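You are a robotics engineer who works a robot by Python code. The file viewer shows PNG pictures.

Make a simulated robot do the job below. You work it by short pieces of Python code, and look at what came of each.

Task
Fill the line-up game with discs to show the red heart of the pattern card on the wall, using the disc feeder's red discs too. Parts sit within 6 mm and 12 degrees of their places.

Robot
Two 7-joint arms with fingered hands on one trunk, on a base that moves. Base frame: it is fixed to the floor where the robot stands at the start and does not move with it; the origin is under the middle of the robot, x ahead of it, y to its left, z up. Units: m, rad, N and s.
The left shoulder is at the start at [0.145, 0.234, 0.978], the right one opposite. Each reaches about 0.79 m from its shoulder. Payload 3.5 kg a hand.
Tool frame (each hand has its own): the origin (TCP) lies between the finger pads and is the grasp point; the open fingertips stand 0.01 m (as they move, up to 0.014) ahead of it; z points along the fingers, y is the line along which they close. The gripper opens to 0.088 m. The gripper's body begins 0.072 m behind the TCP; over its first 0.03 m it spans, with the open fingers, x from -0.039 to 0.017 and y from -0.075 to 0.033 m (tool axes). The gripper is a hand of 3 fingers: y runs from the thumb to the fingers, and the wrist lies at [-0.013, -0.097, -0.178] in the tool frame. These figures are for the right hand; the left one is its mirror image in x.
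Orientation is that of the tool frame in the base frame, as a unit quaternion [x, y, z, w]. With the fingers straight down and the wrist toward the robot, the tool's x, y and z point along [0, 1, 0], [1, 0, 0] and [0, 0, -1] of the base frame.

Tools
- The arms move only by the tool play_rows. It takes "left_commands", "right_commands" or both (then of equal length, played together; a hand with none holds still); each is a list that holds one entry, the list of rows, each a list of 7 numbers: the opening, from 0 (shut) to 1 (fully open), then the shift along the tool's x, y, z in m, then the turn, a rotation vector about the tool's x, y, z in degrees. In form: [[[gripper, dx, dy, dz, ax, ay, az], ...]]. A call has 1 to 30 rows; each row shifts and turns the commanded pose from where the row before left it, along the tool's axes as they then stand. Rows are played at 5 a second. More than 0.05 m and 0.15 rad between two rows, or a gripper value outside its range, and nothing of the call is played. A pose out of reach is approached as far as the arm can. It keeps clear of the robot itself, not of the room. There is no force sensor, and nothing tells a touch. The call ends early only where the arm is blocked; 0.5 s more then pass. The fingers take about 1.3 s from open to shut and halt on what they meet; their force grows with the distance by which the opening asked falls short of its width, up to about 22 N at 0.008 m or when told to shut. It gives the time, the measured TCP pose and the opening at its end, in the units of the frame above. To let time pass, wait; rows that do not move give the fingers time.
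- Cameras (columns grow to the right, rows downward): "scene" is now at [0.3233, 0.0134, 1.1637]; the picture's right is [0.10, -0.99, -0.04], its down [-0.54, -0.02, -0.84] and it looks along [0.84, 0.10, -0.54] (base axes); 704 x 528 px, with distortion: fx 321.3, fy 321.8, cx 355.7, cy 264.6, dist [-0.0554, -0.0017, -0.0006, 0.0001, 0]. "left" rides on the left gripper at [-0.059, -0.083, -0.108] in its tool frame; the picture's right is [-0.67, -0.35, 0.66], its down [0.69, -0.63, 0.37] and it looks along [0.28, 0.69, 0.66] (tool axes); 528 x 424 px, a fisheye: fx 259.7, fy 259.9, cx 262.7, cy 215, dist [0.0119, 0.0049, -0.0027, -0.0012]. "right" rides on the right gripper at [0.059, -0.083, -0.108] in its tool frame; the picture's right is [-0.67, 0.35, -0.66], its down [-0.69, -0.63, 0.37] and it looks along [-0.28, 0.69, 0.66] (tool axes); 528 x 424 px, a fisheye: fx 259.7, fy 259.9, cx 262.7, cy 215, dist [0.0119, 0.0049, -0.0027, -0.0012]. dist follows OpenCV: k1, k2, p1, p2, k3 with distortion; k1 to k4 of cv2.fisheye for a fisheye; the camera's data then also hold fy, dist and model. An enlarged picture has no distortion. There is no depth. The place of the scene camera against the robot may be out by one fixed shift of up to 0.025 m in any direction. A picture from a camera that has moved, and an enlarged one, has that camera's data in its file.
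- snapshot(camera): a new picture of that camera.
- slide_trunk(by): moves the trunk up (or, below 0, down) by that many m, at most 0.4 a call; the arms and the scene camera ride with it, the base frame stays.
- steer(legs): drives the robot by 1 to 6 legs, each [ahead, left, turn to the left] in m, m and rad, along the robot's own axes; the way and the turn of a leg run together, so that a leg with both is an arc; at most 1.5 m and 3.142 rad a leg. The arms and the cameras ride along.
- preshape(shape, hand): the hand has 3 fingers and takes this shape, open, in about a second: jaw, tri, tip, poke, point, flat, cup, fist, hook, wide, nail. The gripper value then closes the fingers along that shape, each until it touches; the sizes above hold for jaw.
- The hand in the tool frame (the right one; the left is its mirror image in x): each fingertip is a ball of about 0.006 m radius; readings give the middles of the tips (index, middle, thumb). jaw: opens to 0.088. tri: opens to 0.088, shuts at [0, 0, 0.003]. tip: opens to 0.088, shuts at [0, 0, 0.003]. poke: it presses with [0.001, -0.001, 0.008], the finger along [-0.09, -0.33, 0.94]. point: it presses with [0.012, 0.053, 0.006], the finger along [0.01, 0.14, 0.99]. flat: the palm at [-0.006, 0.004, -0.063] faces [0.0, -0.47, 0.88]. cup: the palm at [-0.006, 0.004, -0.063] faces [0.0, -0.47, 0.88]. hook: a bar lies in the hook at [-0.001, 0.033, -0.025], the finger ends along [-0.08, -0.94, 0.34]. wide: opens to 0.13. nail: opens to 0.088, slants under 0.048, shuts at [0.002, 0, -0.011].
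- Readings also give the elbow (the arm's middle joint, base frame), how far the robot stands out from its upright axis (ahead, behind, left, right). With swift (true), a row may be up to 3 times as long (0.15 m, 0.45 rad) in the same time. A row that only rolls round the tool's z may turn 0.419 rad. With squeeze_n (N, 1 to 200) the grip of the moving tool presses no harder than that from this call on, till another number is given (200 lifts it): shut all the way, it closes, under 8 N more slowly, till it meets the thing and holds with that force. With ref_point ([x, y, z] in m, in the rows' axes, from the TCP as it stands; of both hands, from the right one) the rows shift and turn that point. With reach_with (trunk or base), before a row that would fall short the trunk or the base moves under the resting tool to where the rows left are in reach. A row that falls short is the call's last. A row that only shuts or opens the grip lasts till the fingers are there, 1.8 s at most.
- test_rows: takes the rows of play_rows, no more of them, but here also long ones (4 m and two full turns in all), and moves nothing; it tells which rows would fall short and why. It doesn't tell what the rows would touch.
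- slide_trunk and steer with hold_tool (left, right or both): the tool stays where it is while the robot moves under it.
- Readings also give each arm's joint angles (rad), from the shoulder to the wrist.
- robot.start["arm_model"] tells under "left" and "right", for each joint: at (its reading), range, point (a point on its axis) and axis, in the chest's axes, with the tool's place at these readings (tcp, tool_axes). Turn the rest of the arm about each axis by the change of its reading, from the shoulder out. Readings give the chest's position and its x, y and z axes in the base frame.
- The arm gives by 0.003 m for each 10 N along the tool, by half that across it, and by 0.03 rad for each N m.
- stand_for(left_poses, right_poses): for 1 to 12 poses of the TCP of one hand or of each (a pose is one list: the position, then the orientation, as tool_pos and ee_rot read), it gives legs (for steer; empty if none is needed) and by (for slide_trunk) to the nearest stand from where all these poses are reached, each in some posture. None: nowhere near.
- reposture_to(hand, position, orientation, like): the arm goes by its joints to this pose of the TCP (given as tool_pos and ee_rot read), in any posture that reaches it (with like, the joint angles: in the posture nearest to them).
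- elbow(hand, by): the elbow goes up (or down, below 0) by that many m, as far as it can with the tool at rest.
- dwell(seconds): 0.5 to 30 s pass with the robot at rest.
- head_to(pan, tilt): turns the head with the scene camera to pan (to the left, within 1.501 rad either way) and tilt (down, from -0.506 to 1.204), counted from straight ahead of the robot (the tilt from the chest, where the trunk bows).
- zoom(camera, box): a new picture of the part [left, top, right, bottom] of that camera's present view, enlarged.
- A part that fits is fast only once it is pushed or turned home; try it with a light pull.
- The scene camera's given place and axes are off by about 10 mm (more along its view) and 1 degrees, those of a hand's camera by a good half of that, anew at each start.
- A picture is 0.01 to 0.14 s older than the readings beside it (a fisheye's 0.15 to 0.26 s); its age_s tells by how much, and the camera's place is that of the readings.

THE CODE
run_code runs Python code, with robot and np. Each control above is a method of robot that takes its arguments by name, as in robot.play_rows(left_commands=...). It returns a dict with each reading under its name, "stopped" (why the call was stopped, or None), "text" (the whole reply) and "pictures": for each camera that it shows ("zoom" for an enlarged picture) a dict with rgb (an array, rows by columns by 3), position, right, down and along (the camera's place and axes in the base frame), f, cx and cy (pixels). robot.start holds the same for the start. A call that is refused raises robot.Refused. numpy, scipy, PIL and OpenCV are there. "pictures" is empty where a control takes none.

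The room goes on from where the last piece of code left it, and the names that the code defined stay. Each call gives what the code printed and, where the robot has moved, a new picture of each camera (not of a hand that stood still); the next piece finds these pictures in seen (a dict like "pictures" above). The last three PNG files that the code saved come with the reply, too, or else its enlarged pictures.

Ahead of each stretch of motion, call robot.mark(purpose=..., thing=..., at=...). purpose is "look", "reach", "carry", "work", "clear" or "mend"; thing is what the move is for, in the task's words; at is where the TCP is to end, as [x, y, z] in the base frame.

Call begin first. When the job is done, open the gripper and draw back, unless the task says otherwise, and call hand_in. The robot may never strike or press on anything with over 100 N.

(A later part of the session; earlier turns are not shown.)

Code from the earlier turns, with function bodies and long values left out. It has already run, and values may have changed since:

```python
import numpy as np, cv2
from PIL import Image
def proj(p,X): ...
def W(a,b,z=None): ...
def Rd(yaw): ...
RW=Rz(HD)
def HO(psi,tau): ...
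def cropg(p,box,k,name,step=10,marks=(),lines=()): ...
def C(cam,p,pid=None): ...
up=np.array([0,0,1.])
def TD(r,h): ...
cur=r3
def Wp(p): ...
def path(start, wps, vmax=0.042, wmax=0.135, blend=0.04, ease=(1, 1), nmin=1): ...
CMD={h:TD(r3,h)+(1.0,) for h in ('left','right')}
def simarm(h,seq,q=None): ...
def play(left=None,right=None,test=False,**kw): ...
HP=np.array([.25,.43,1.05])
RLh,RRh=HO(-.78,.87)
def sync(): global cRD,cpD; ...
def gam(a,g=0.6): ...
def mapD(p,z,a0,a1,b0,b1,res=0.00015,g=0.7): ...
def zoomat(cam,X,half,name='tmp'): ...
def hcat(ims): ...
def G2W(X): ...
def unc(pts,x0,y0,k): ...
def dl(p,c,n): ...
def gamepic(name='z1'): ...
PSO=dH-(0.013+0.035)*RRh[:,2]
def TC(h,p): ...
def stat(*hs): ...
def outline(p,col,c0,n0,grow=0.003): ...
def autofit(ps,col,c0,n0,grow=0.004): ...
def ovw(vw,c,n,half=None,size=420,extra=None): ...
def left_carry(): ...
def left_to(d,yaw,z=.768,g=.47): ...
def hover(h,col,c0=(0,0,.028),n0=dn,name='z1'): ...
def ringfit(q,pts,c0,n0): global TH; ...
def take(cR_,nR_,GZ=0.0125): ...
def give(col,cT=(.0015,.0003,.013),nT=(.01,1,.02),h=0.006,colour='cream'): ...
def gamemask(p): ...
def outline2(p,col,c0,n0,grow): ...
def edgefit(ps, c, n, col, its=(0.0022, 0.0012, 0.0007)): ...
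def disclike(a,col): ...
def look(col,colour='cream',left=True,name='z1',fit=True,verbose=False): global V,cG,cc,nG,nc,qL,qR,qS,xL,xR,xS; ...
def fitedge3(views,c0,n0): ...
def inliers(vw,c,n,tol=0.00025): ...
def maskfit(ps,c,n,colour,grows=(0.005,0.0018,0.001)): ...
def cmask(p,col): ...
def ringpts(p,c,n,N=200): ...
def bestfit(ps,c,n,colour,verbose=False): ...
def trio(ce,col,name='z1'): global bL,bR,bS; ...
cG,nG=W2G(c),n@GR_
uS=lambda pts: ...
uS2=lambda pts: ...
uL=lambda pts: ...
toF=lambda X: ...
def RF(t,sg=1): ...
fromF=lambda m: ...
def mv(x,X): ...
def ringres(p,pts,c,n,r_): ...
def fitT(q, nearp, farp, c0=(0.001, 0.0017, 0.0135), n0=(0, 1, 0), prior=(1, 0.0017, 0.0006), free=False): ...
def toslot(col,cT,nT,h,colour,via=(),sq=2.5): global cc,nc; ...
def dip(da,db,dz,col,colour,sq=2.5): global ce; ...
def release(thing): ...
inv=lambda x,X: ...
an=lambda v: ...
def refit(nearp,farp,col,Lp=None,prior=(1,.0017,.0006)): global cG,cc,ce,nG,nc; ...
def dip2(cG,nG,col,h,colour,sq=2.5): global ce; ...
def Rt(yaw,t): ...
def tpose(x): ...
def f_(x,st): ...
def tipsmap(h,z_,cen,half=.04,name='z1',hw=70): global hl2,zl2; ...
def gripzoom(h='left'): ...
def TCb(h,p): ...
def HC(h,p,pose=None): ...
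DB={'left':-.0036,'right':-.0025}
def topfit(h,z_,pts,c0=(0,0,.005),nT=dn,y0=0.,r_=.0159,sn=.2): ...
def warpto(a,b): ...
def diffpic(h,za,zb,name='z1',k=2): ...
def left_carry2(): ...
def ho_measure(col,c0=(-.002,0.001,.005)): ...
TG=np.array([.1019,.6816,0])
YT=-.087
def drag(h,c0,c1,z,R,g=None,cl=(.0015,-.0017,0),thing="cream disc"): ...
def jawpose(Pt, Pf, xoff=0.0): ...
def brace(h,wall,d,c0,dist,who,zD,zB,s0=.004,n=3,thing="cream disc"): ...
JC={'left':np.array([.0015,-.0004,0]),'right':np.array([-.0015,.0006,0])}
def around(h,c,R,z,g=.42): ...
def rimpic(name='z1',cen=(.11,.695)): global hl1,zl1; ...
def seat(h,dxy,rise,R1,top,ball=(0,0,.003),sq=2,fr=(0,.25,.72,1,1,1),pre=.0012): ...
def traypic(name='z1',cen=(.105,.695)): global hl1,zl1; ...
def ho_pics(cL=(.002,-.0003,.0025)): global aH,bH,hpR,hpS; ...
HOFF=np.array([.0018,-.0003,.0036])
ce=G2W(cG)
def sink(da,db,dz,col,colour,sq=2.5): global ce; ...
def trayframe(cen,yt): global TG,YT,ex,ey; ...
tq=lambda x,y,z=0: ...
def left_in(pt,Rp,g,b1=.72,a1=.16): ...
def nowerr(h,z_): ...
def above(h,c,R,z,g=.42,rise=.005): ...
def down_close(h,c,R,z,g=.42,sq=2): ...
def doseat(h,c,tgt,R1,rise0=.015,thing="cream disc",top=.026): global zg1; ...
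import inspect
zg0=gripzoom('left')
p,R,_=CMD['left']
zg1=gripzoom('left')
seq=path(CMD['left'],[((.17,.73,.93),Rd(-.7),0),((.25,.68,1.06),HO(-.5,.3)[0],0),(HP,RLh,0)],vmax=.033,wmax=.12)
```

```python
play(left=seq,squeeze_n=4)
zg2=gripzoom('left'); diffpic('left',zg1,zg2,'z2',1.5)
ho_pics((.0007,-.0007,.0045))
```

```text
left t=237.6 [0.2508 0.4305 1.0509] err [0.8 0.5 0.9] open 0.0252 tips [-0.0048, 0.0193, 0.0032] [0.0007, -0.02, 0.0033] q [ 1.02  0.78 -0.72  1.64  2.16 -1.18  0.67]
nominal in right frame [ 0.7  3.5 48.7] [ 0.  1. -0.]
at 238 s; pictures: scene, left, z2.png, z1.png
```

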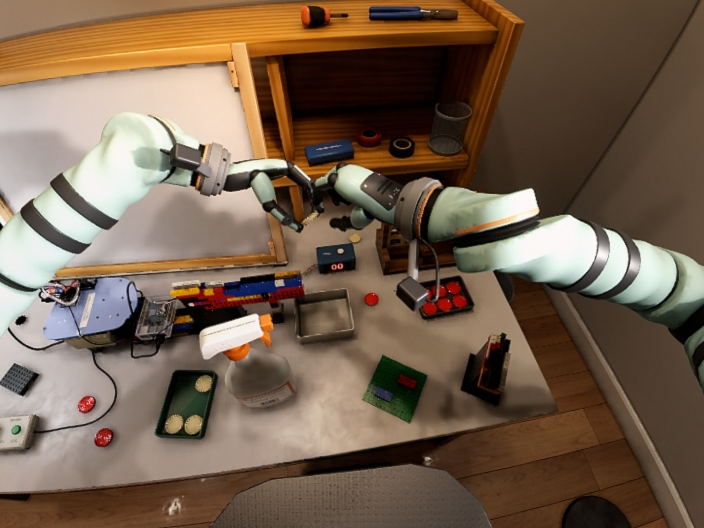

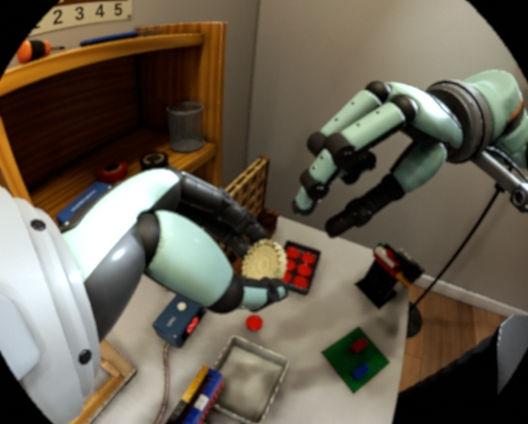

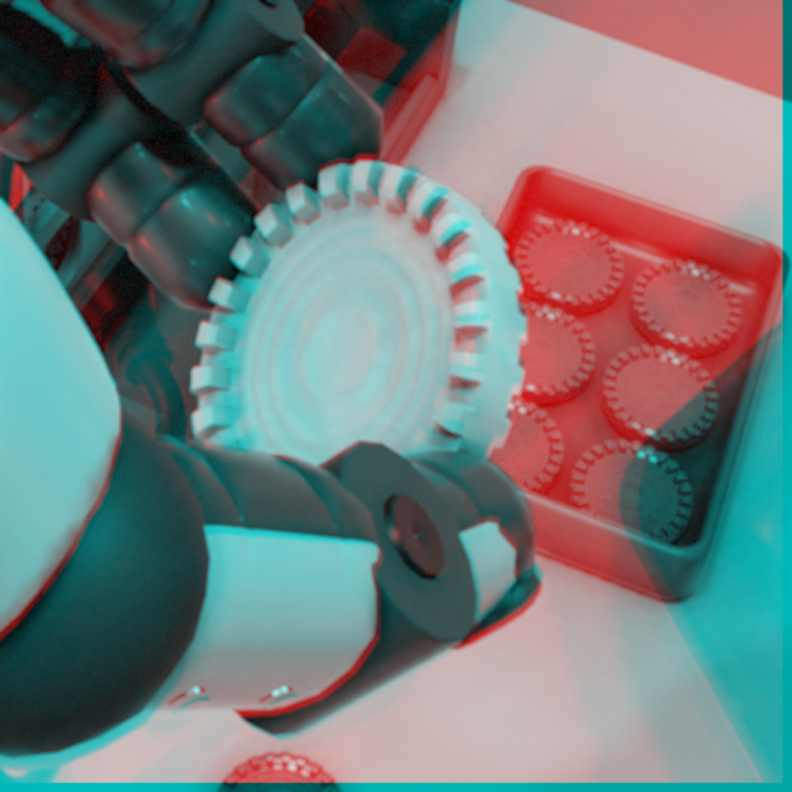

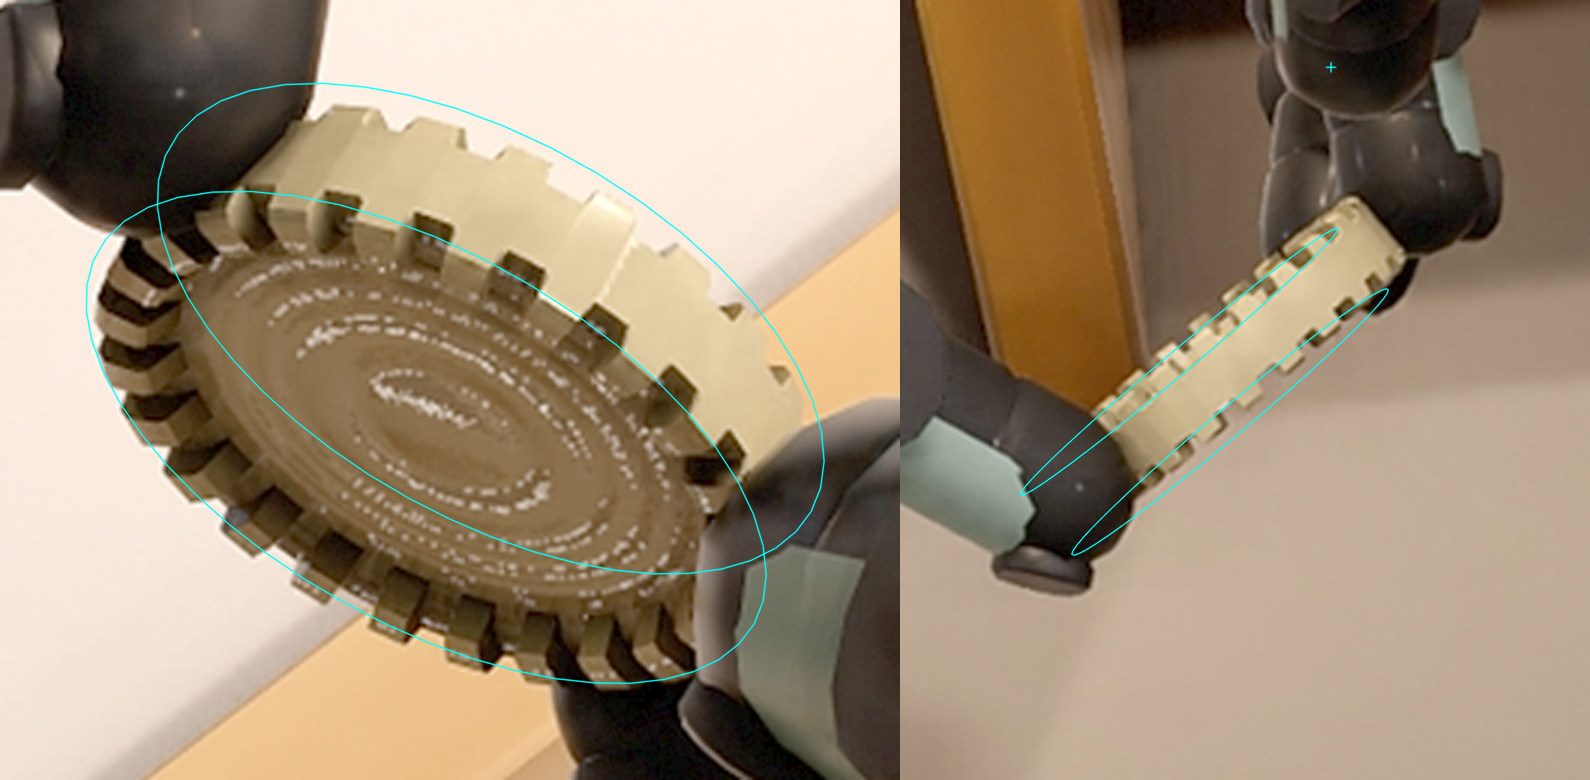

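```python
def ho_ov(off):
    pr_,Rr_,_=CMD['right']; q=TC('right',hpR); c=aH[0]+np.array(off); x0,y0,_=bH
    X=pr_+Rr_@c; qs=C('scene',hpS); u2=proj(qs,W(*X)); x1,y1=int(u2[0]-100),int(u2[1]-130)
    Image.fromarray(hcat([cropg(dict(rgb=gam(hpR['rgb'],.6)),(x0,y0,x0+300,y0+260),3,None,lines=dl(q,c,aH[1])),cropg(dict(rgb=gam(hpS['rgb'],.6)),(x1,y1,x1+230,y1+260),3,None,lines=dl(qs,W(*X),RW@Rr_@aH[1]),marks=[proj(qs,W(*(pr_+Rr_@np.array(t_)))) for t_ in cur['right_fingertips'][::2]])])).save('z1.png')
print(HOFF); ho_ov(HOFF)
```

```text
[ 0.0018 -0.0003  0.0036]
at 238 s; pictures: z1.png
```

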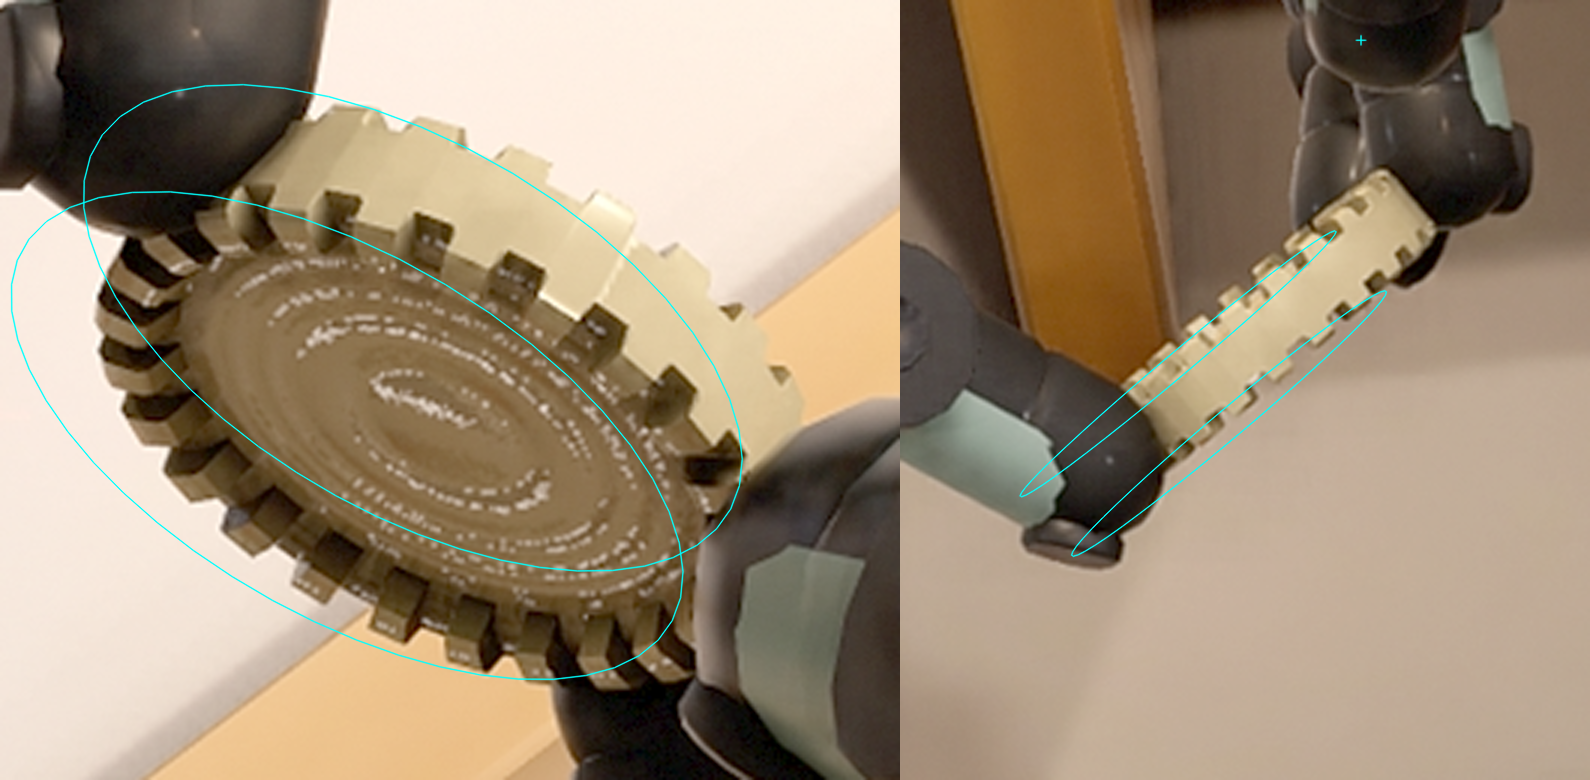

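```python
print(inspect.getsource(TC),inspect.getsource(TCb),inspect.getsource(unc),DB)
nearp=[(100,305),(100,360),(128,420),(178,482),(240,545),(310,597),(392,638),(470,664),(545,680),(605,686),(660,677),(285,208),(380,222),(475,258),(560,307),(640,368),(700,432)]
farp=[(350,105),(438,121),(528,151),(612,198),(682,252),(742,312),(790,375)]
for q in (TC('right',hpR),TCb('right',hpR)):
    c,n=fitT(q,unc(nearp,*bH),unc(farp,*bH),aH[0],aH[1],prior=(1,.0035,.01))
    c,n=fitT(q,unc(nearp,*bH),unc(farp,*bH),aH[0],aH[1],prior=(1,.003,.0005))
print(nowerr('right',hpR))
# both hands' fingertips as the cameras show them
pr_,Rr_,_=CMD['right']; pl_,Rl_,_=CMD['left']
zr=zoomat('right',W(*(pr_+Rr_@np.array([0,0,.025]))),75); zl=zoomat('left',W(*(pr_+Rr_@np.array([0,0,.025]))),80)
pm,Rm=TD(cur,'right'); plm,Rlm=TD(cur,'left')
tipsR=[pm+Rm@np.array(t) for t in cur['right_fingertips']]; tipsL=[plm+Rlm@np.array(t) for t in cur['left_fingertips']]
ims=[]
for h,z_,(p_,R_) in (('right',zr,(pm,Rm)),('left',zl,(plm,Rlm))):
    q=TCb(h,z_); ims.append(cropg(dict(rgb=gam(z_['rgb'],.55)),(0,0,528,528),1.5,None,marks=[proj(q,R_.T@(X-p_)) for X in tipsR+tipsL]))
Image.fromarray(hcat(ims)).save('z1.png')
```

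```text
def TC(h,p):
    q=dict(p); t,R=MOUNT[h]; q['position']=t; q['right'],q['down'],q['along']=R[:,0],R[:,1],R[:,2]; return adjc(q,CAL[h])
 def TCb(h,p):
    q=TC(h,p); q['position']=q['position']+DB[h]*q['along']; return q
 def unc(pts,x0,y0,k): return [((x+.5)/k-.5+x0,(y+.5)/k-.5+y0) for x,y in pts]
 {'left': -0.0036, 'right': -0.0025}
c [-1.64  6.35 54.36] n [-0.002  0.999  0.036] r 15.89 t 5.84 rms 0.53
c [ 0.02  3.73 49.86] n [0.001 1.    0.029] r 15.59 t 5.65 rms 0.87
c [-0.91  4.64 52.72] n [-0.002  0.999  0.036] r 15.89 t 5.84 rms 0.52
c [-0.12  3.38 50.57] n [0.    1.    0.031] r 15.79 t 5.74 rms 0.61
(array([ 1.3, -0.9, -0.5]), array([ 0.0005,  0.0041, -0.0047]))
at 238 s; pictures: z1.png
```

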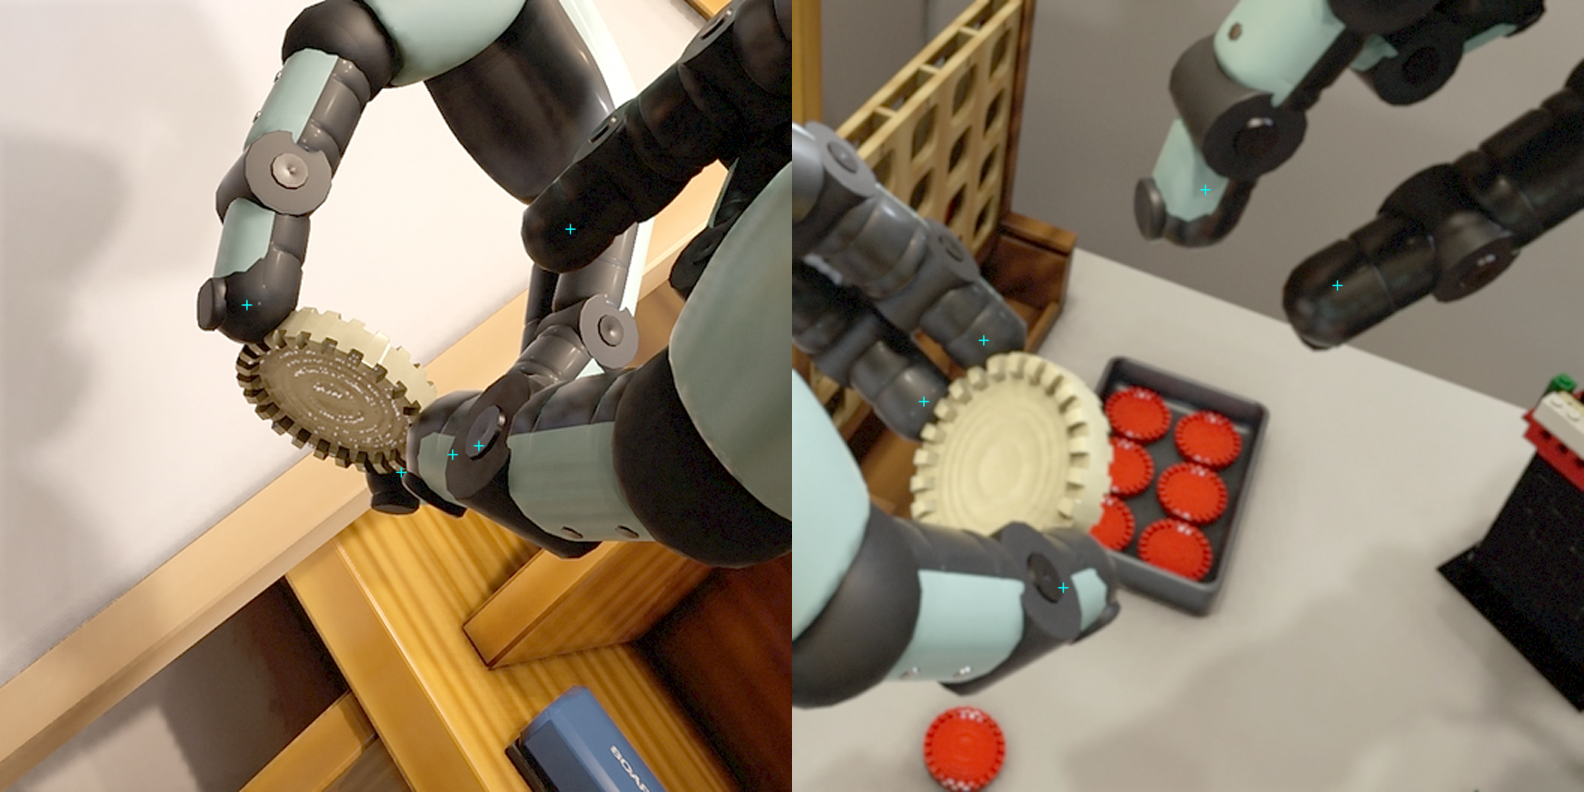

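```python
take((0.0,.0036,.0517),(0,1,.02),GZ=.0120)
```

```text
right t=238.9 [0.244  0.4238 1.0547] err [-0.2 -0.3  0.8] open 0.0219 tips [0.0007, 0.0175, 0.003] [-0.0009, -0.0176, 0.0032] q [ 0.87  0.77 -0.84  2.19  0.61 -0.87  1.01]
right t=240.5 [0.2439 0.4236 1.0549] err [-0.3 -0.6  1. ] open 0.0049 tips [0.001, 0.0073, 0.0026] [0.0006, -0.0073, 0.0025] q [ 0.87  0.77 -0.84  2.19  0.61 -0.87  1.01]
at 241 s; pictures: scene, right, z1.png
```

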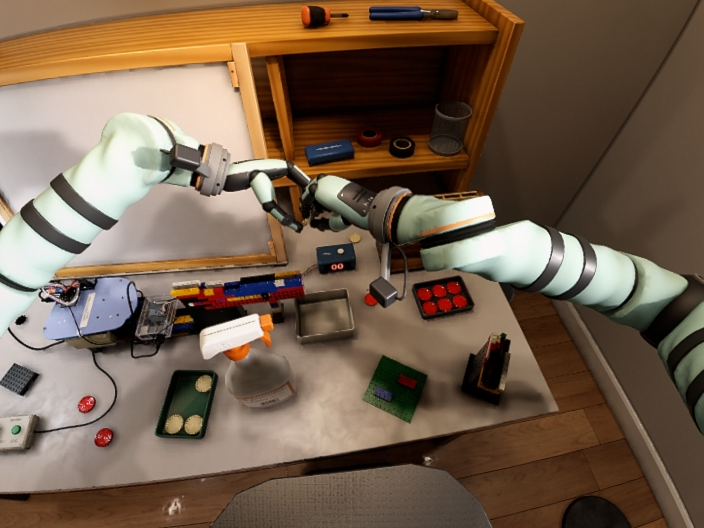

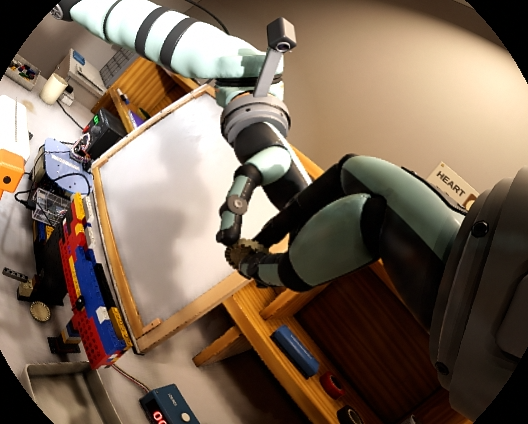

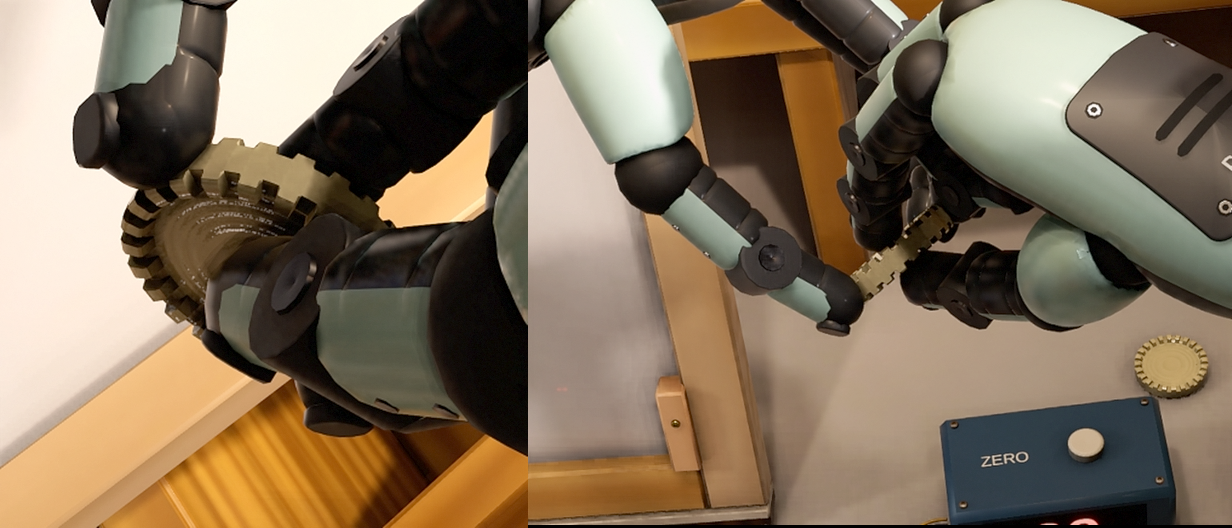

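```python
give(5,cT=(.001,.0017,.0135),nT=(.01,1,.03),h=.004,colour='cream')
look(5,'cream',fit=False); trio(G2W(cG),5,'z2')
```

```text
left t=242.8 [0.2801 0.4596 1.0455] err [ 0.4 -0.4 -0.9] open 0.0408 tips [-0.0054, 0.0264, 0.0043] [0.0001, -0.0273, 0.0032] q [ 1.02  0.78 -0.69  1.5   2.28 -1.28  0.55]
right 13 rows; bottle 0.105 margin 0.32 err 0.0002 |q6| 0.90 dq 0.12 [ 1.05  1.03 -0.9   1.43  1.29 -1.16  0.95] elbow [ 0.03 -0.02  1.14]
right t=246.3 [0.391  0.0991 0.9558] err [-1.3 -1.9  1.2] open 0.0036 tips [0.001, 0.0073, 0.0026] [0.0006, -0.0073, 0.0025] q [ 1.05  1.03 -0.9   1.42  1.3  -1.16  0.94]
disc mm [ 2.32 -1.26 20.61] n [-0.003  1.    -0.002] foot w -1.29 h 4.61 med 0.00
at 246 s; pictures: scene, right, left, z1.png, z2.png
```

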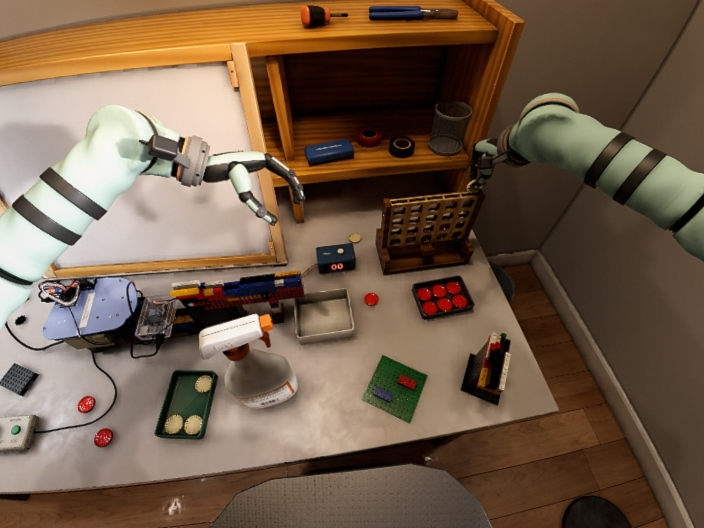

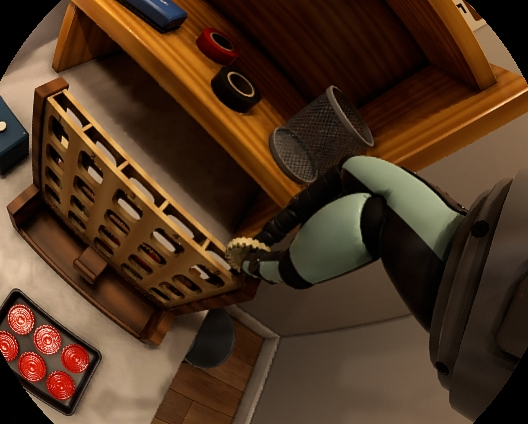

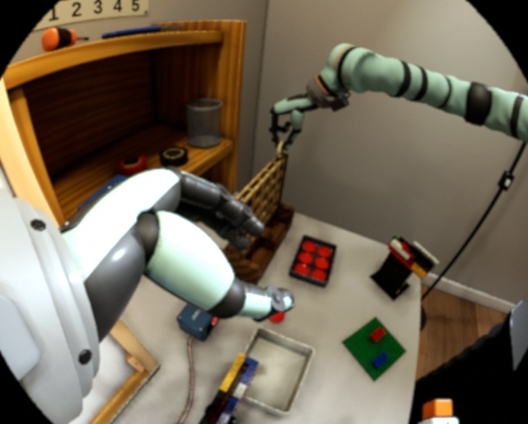

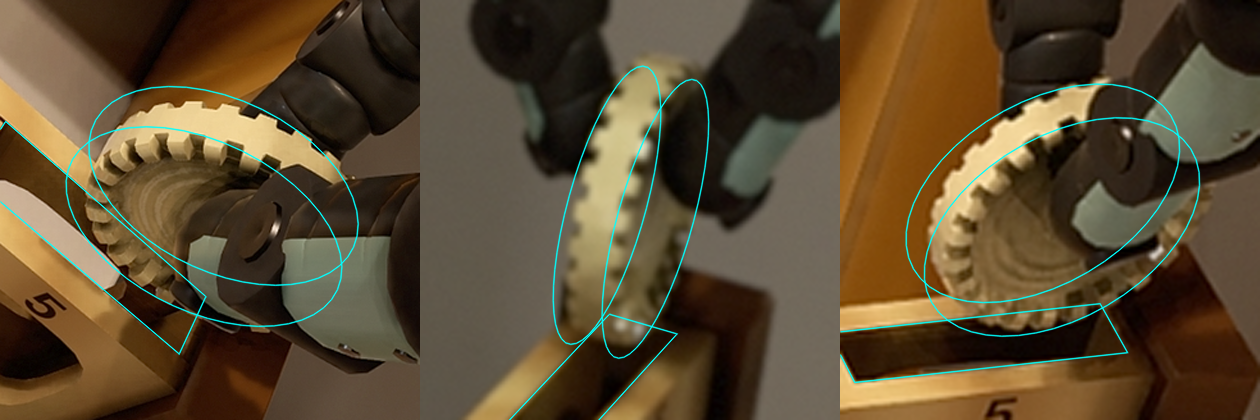

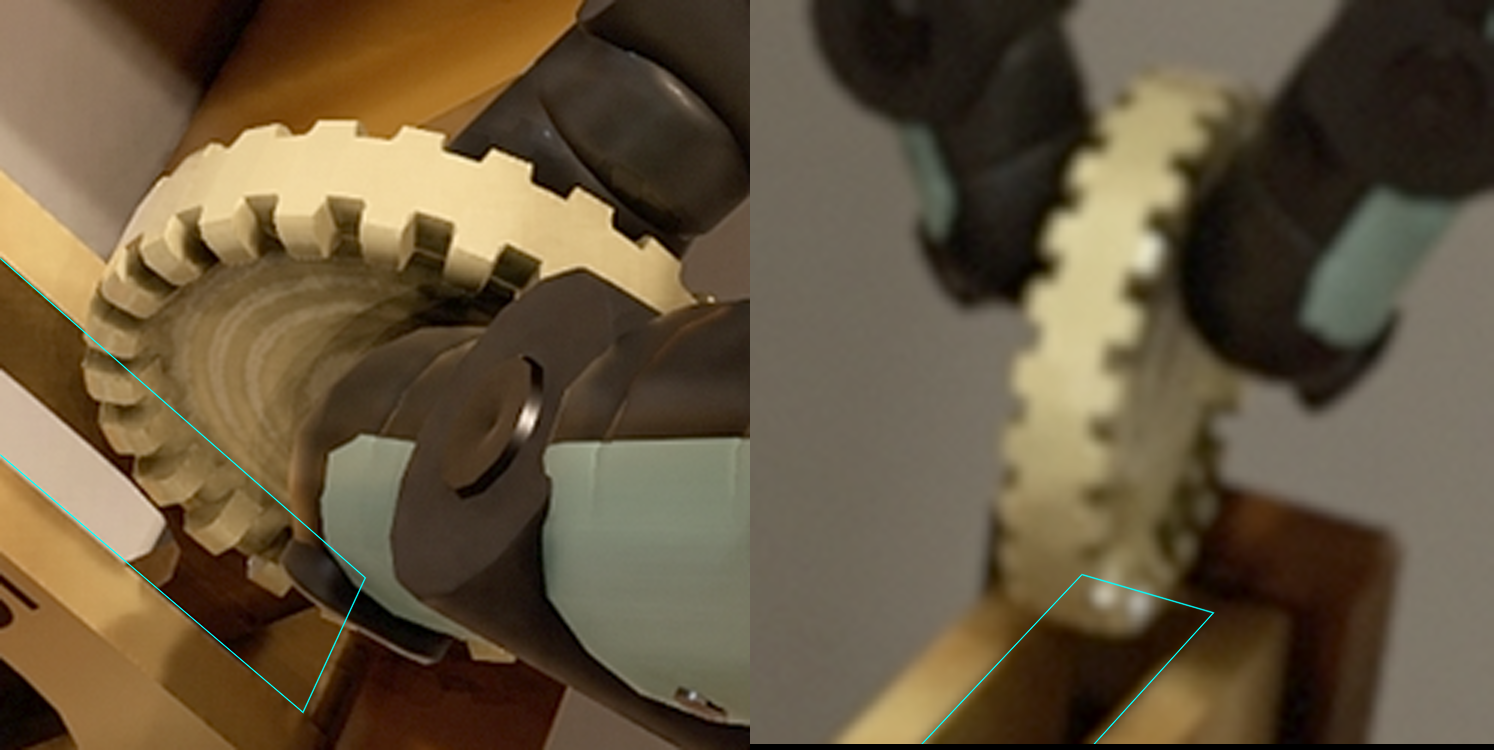

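```python
nearp=[(525,288),(470,290),(375,252),(293,247),(222,250),(160,270),(118,305),(88,360),(100,420),(140,483),(198,540),(262,585),(490,660)]
nearp=[(465,283),(378,254),(295,250),(225,255),(165,276),(122,312),(88,372),(104,432),(142,488),(200,544),(265,587),(495,660)]
farp=[(165,180),(205,150),(265,127),(338,121),(423,130),(512,155),(592,198),(660,246)]
Lp=[(1130,80),(1100,120),(1072,165),(1045,225),(1024,300),(1010,380),(1001,450),(998,520),(1003,575),(1060,625),(1130,632),(1185,575),(1215,500)]
refit(nearp,farp,5,Lp=Lp)
```

```text
c [-1.76  1.95 12.58] n [0.091 0.996 0.014] r 15.84 t 7.26 rms 1.85
R  u 5.08 w -1.05 n [-0.084  0.996  0.014] foot w -0.83 h 5.53
RL u 5.09 w -0.81 n [-0.046  0.999 -0.012] foot w -1.01 h 4.81
at 246 s; pictures: z1.png
```

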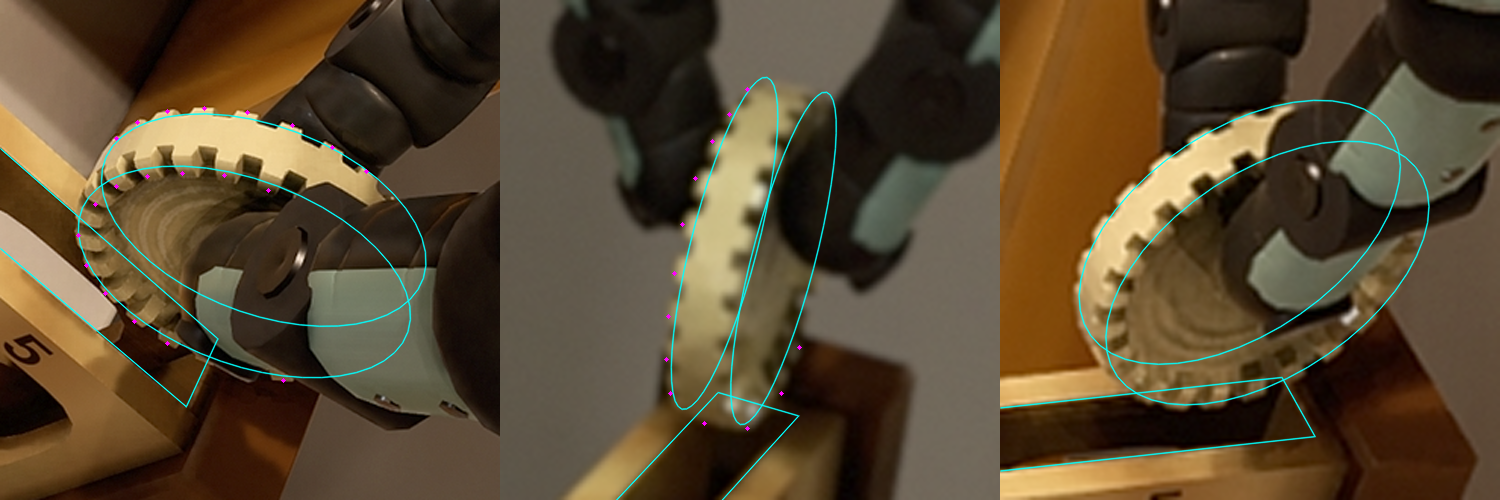

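```python
nearp=[(468,258),(380,232),(296,228),(218,232),(157,252),(112,290),(88,372),(104,432),(142,488),(200,544),(265,587),(495,660)]
refit(nearp,farp,5,Lp=Lp)
```

```text
c [-1.56  1.96 12.85] n [0.058 0.997 0.044] r 15.85 t 6.16 rms 0.73
R  u 4.89 w -1.04 n [-0.051  0.999 -0.016] foot w -1.30 h 5.26
RL u 5.09 w -0.81 n [-0.047  0.999 -0.012] foot w -1.01 h 4.81
at 246 s; pictures: z1.png
```

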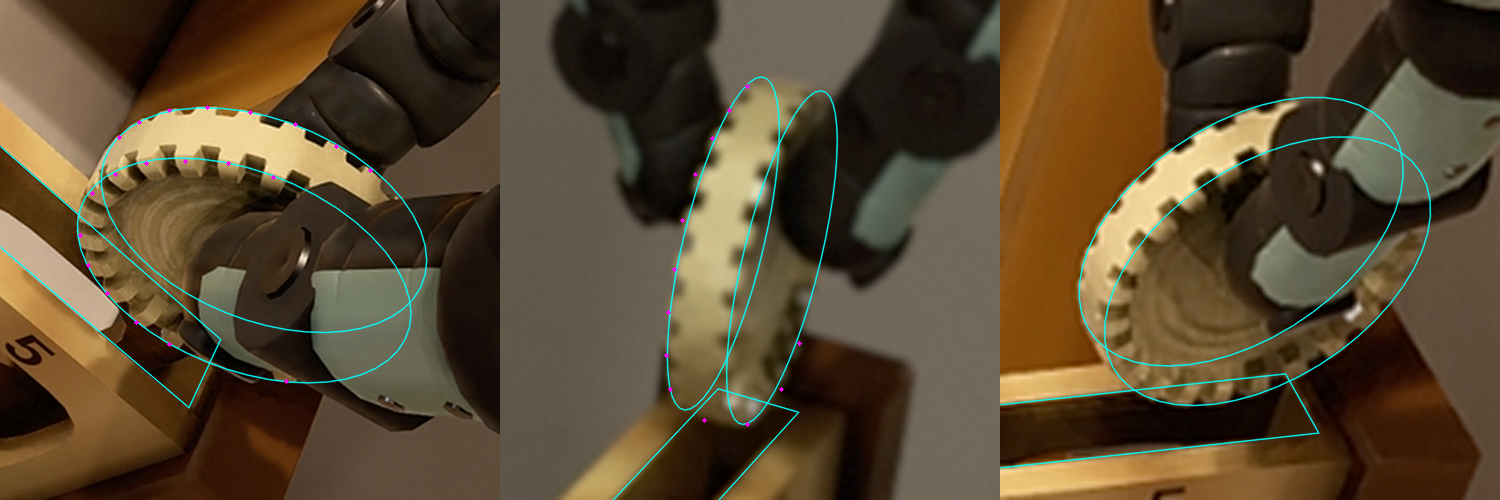

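```python
dip2(cG,nG,5,-.003,'cream')
```

```text
corr [ 1.01  5.04 -8.3 ] [-0.    -0.016 -0.051]
right t=247.4 [0.3929 0.1067 0.9471] err [-0.4  0.6  0.8] open 0.0036 tips [0.001, 0.0073, 0.0026] [0.0006, -0.0073, 0.0025] q [ 1.04  1.01 -0.92  1.44  1.22 -1.17  1.04]
disc mm [-1.29  0.8  13.6 ] n [0.001 1.    0.   ] foot w 0.80 h -2.40 med 0.00
at 247 s; pictures: scene, right, z1.png, z2.png
```

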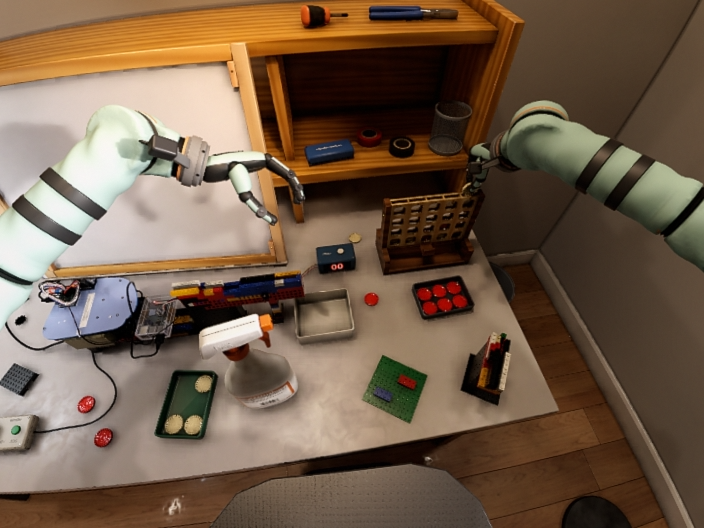

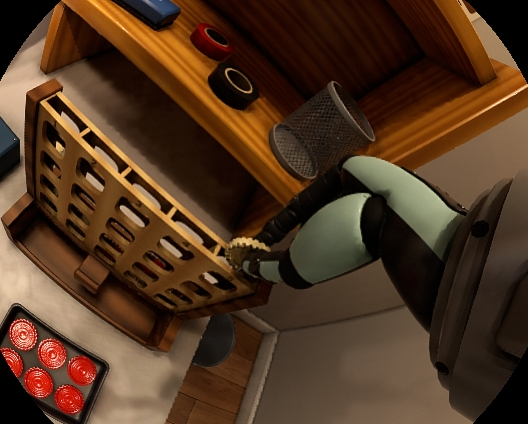

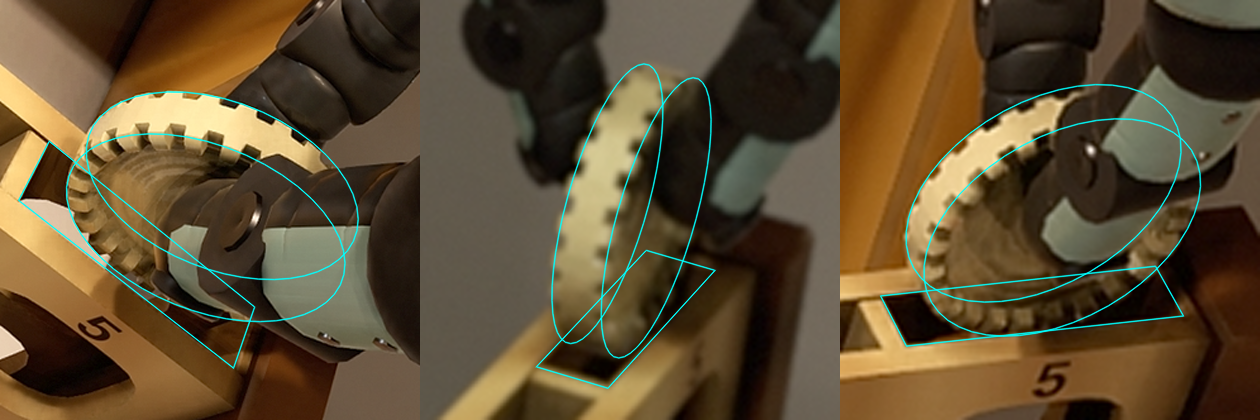

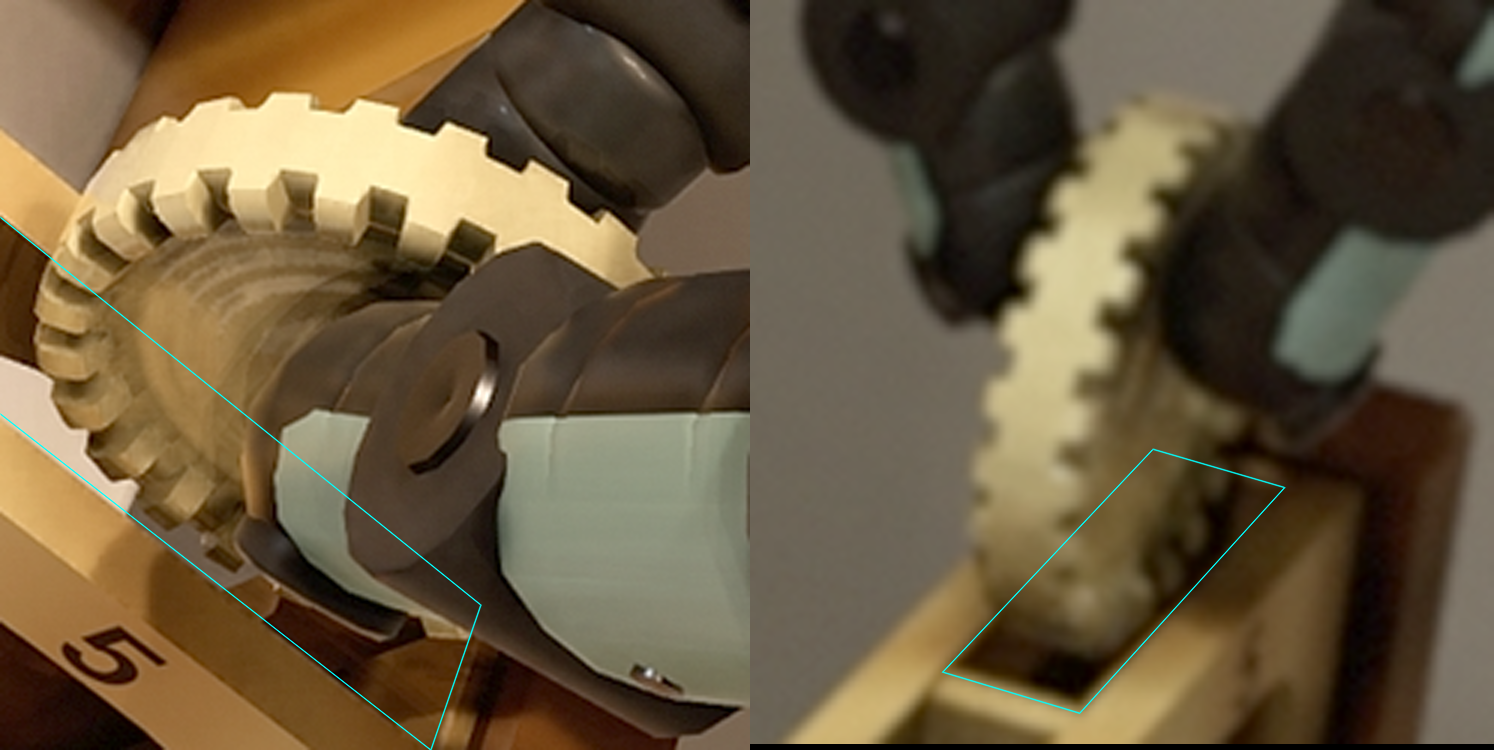

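```python
sink(-.0009,-.001,-.0125,5,'cream'); trio(ce,5,'z2')
traypic('z3') if False else None
```

```text
right t=248.5 [0.3936 0.1064 0.9352] err [1.2 1.3 1.4] open 0.0036 tips [0.001, 0.0073, 0.0026] [0.0006, -0.0073, 0.0025] q [ 1.03  1.   -0.92  1.42  1.2  -1.14  1.04]
disc mm [-1.87 -0.04  3.81] n [ 0.002  1.    -0.001] foot w -0.06 h -12.19 med 0.00
at 249 s; pictures: scene, right, z1.png, z2.png
```

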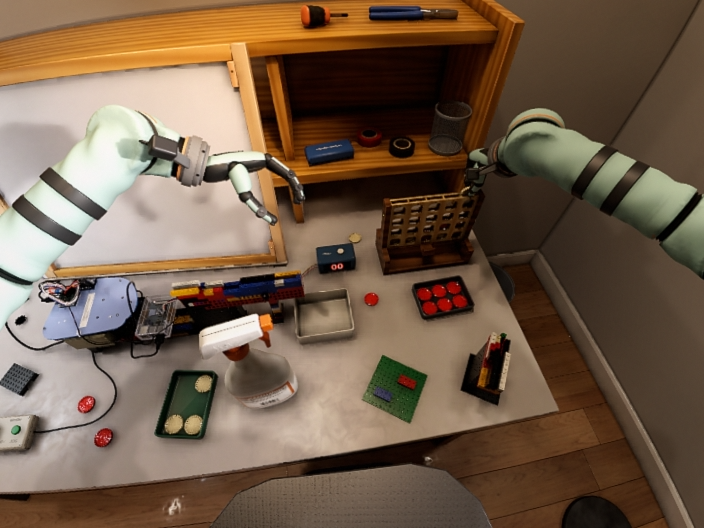

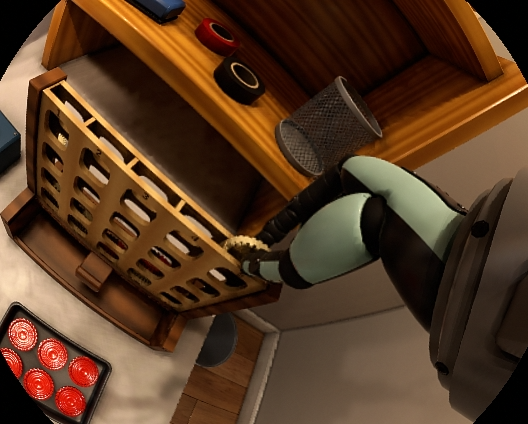

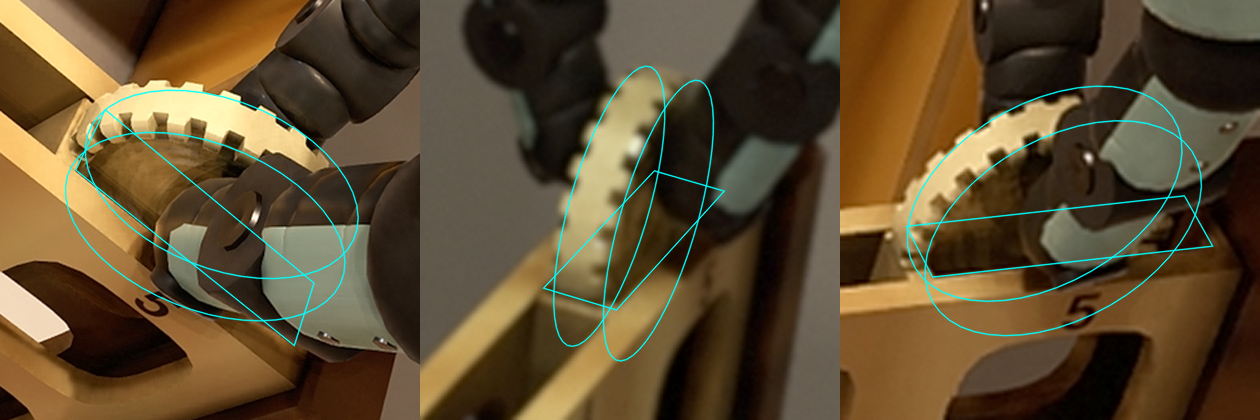

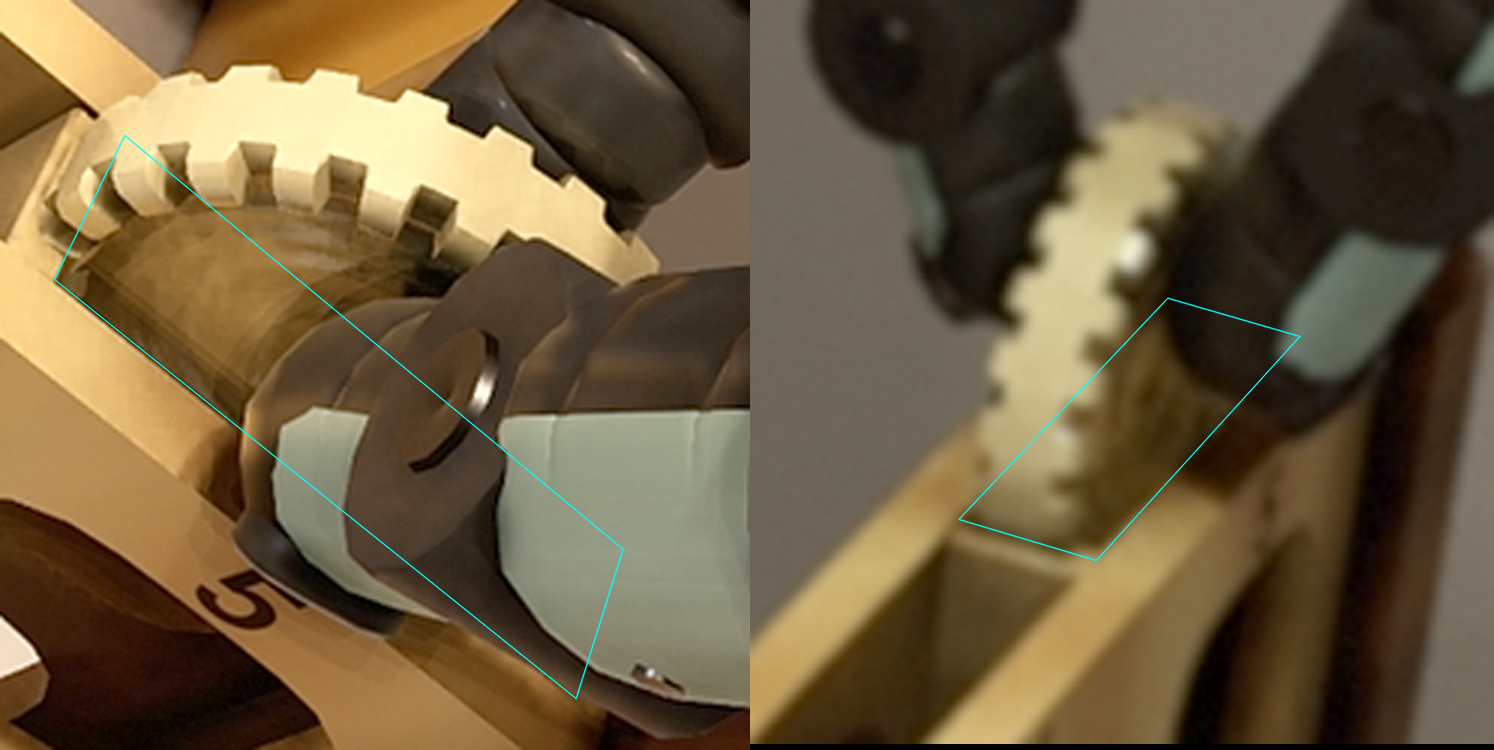

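```python
s1=release("cream disc"); play(right=s1[:2])
gamepic('z2')
zs=zoomat('scene',W(.11,.695,.75),44); hs=C('scene',zs)
Image.fromarray(hcat([mapD(hs,.748,.035,.18,.64,.755,res=.0002,g=.55),mapD(hs,.7595,.035,.18,.64,.755,res=.0002,g=.55)])).save('z1.png')
print(TG,YT,JC)
```

```text
right t=250.4 [0.3928 0.107  0.9431] err [0.3 2.  1.3] open 0.022 tips [-0.0001, 0.0166, 0.0025] [0.0003, -0.0174, 0.0029] q [ 1.04  1.   -0.92  1.44  1.21 -1.16  1.05]
[0.104 0.697 0.   ] -0.127 {'left': array([ 0.0015, -0.0004,  0.    ]), 'right': array([-0.0015,  0.0006,  0.    ])}
at 250 s; pictures: scene, right, z2.png, z1.png
```

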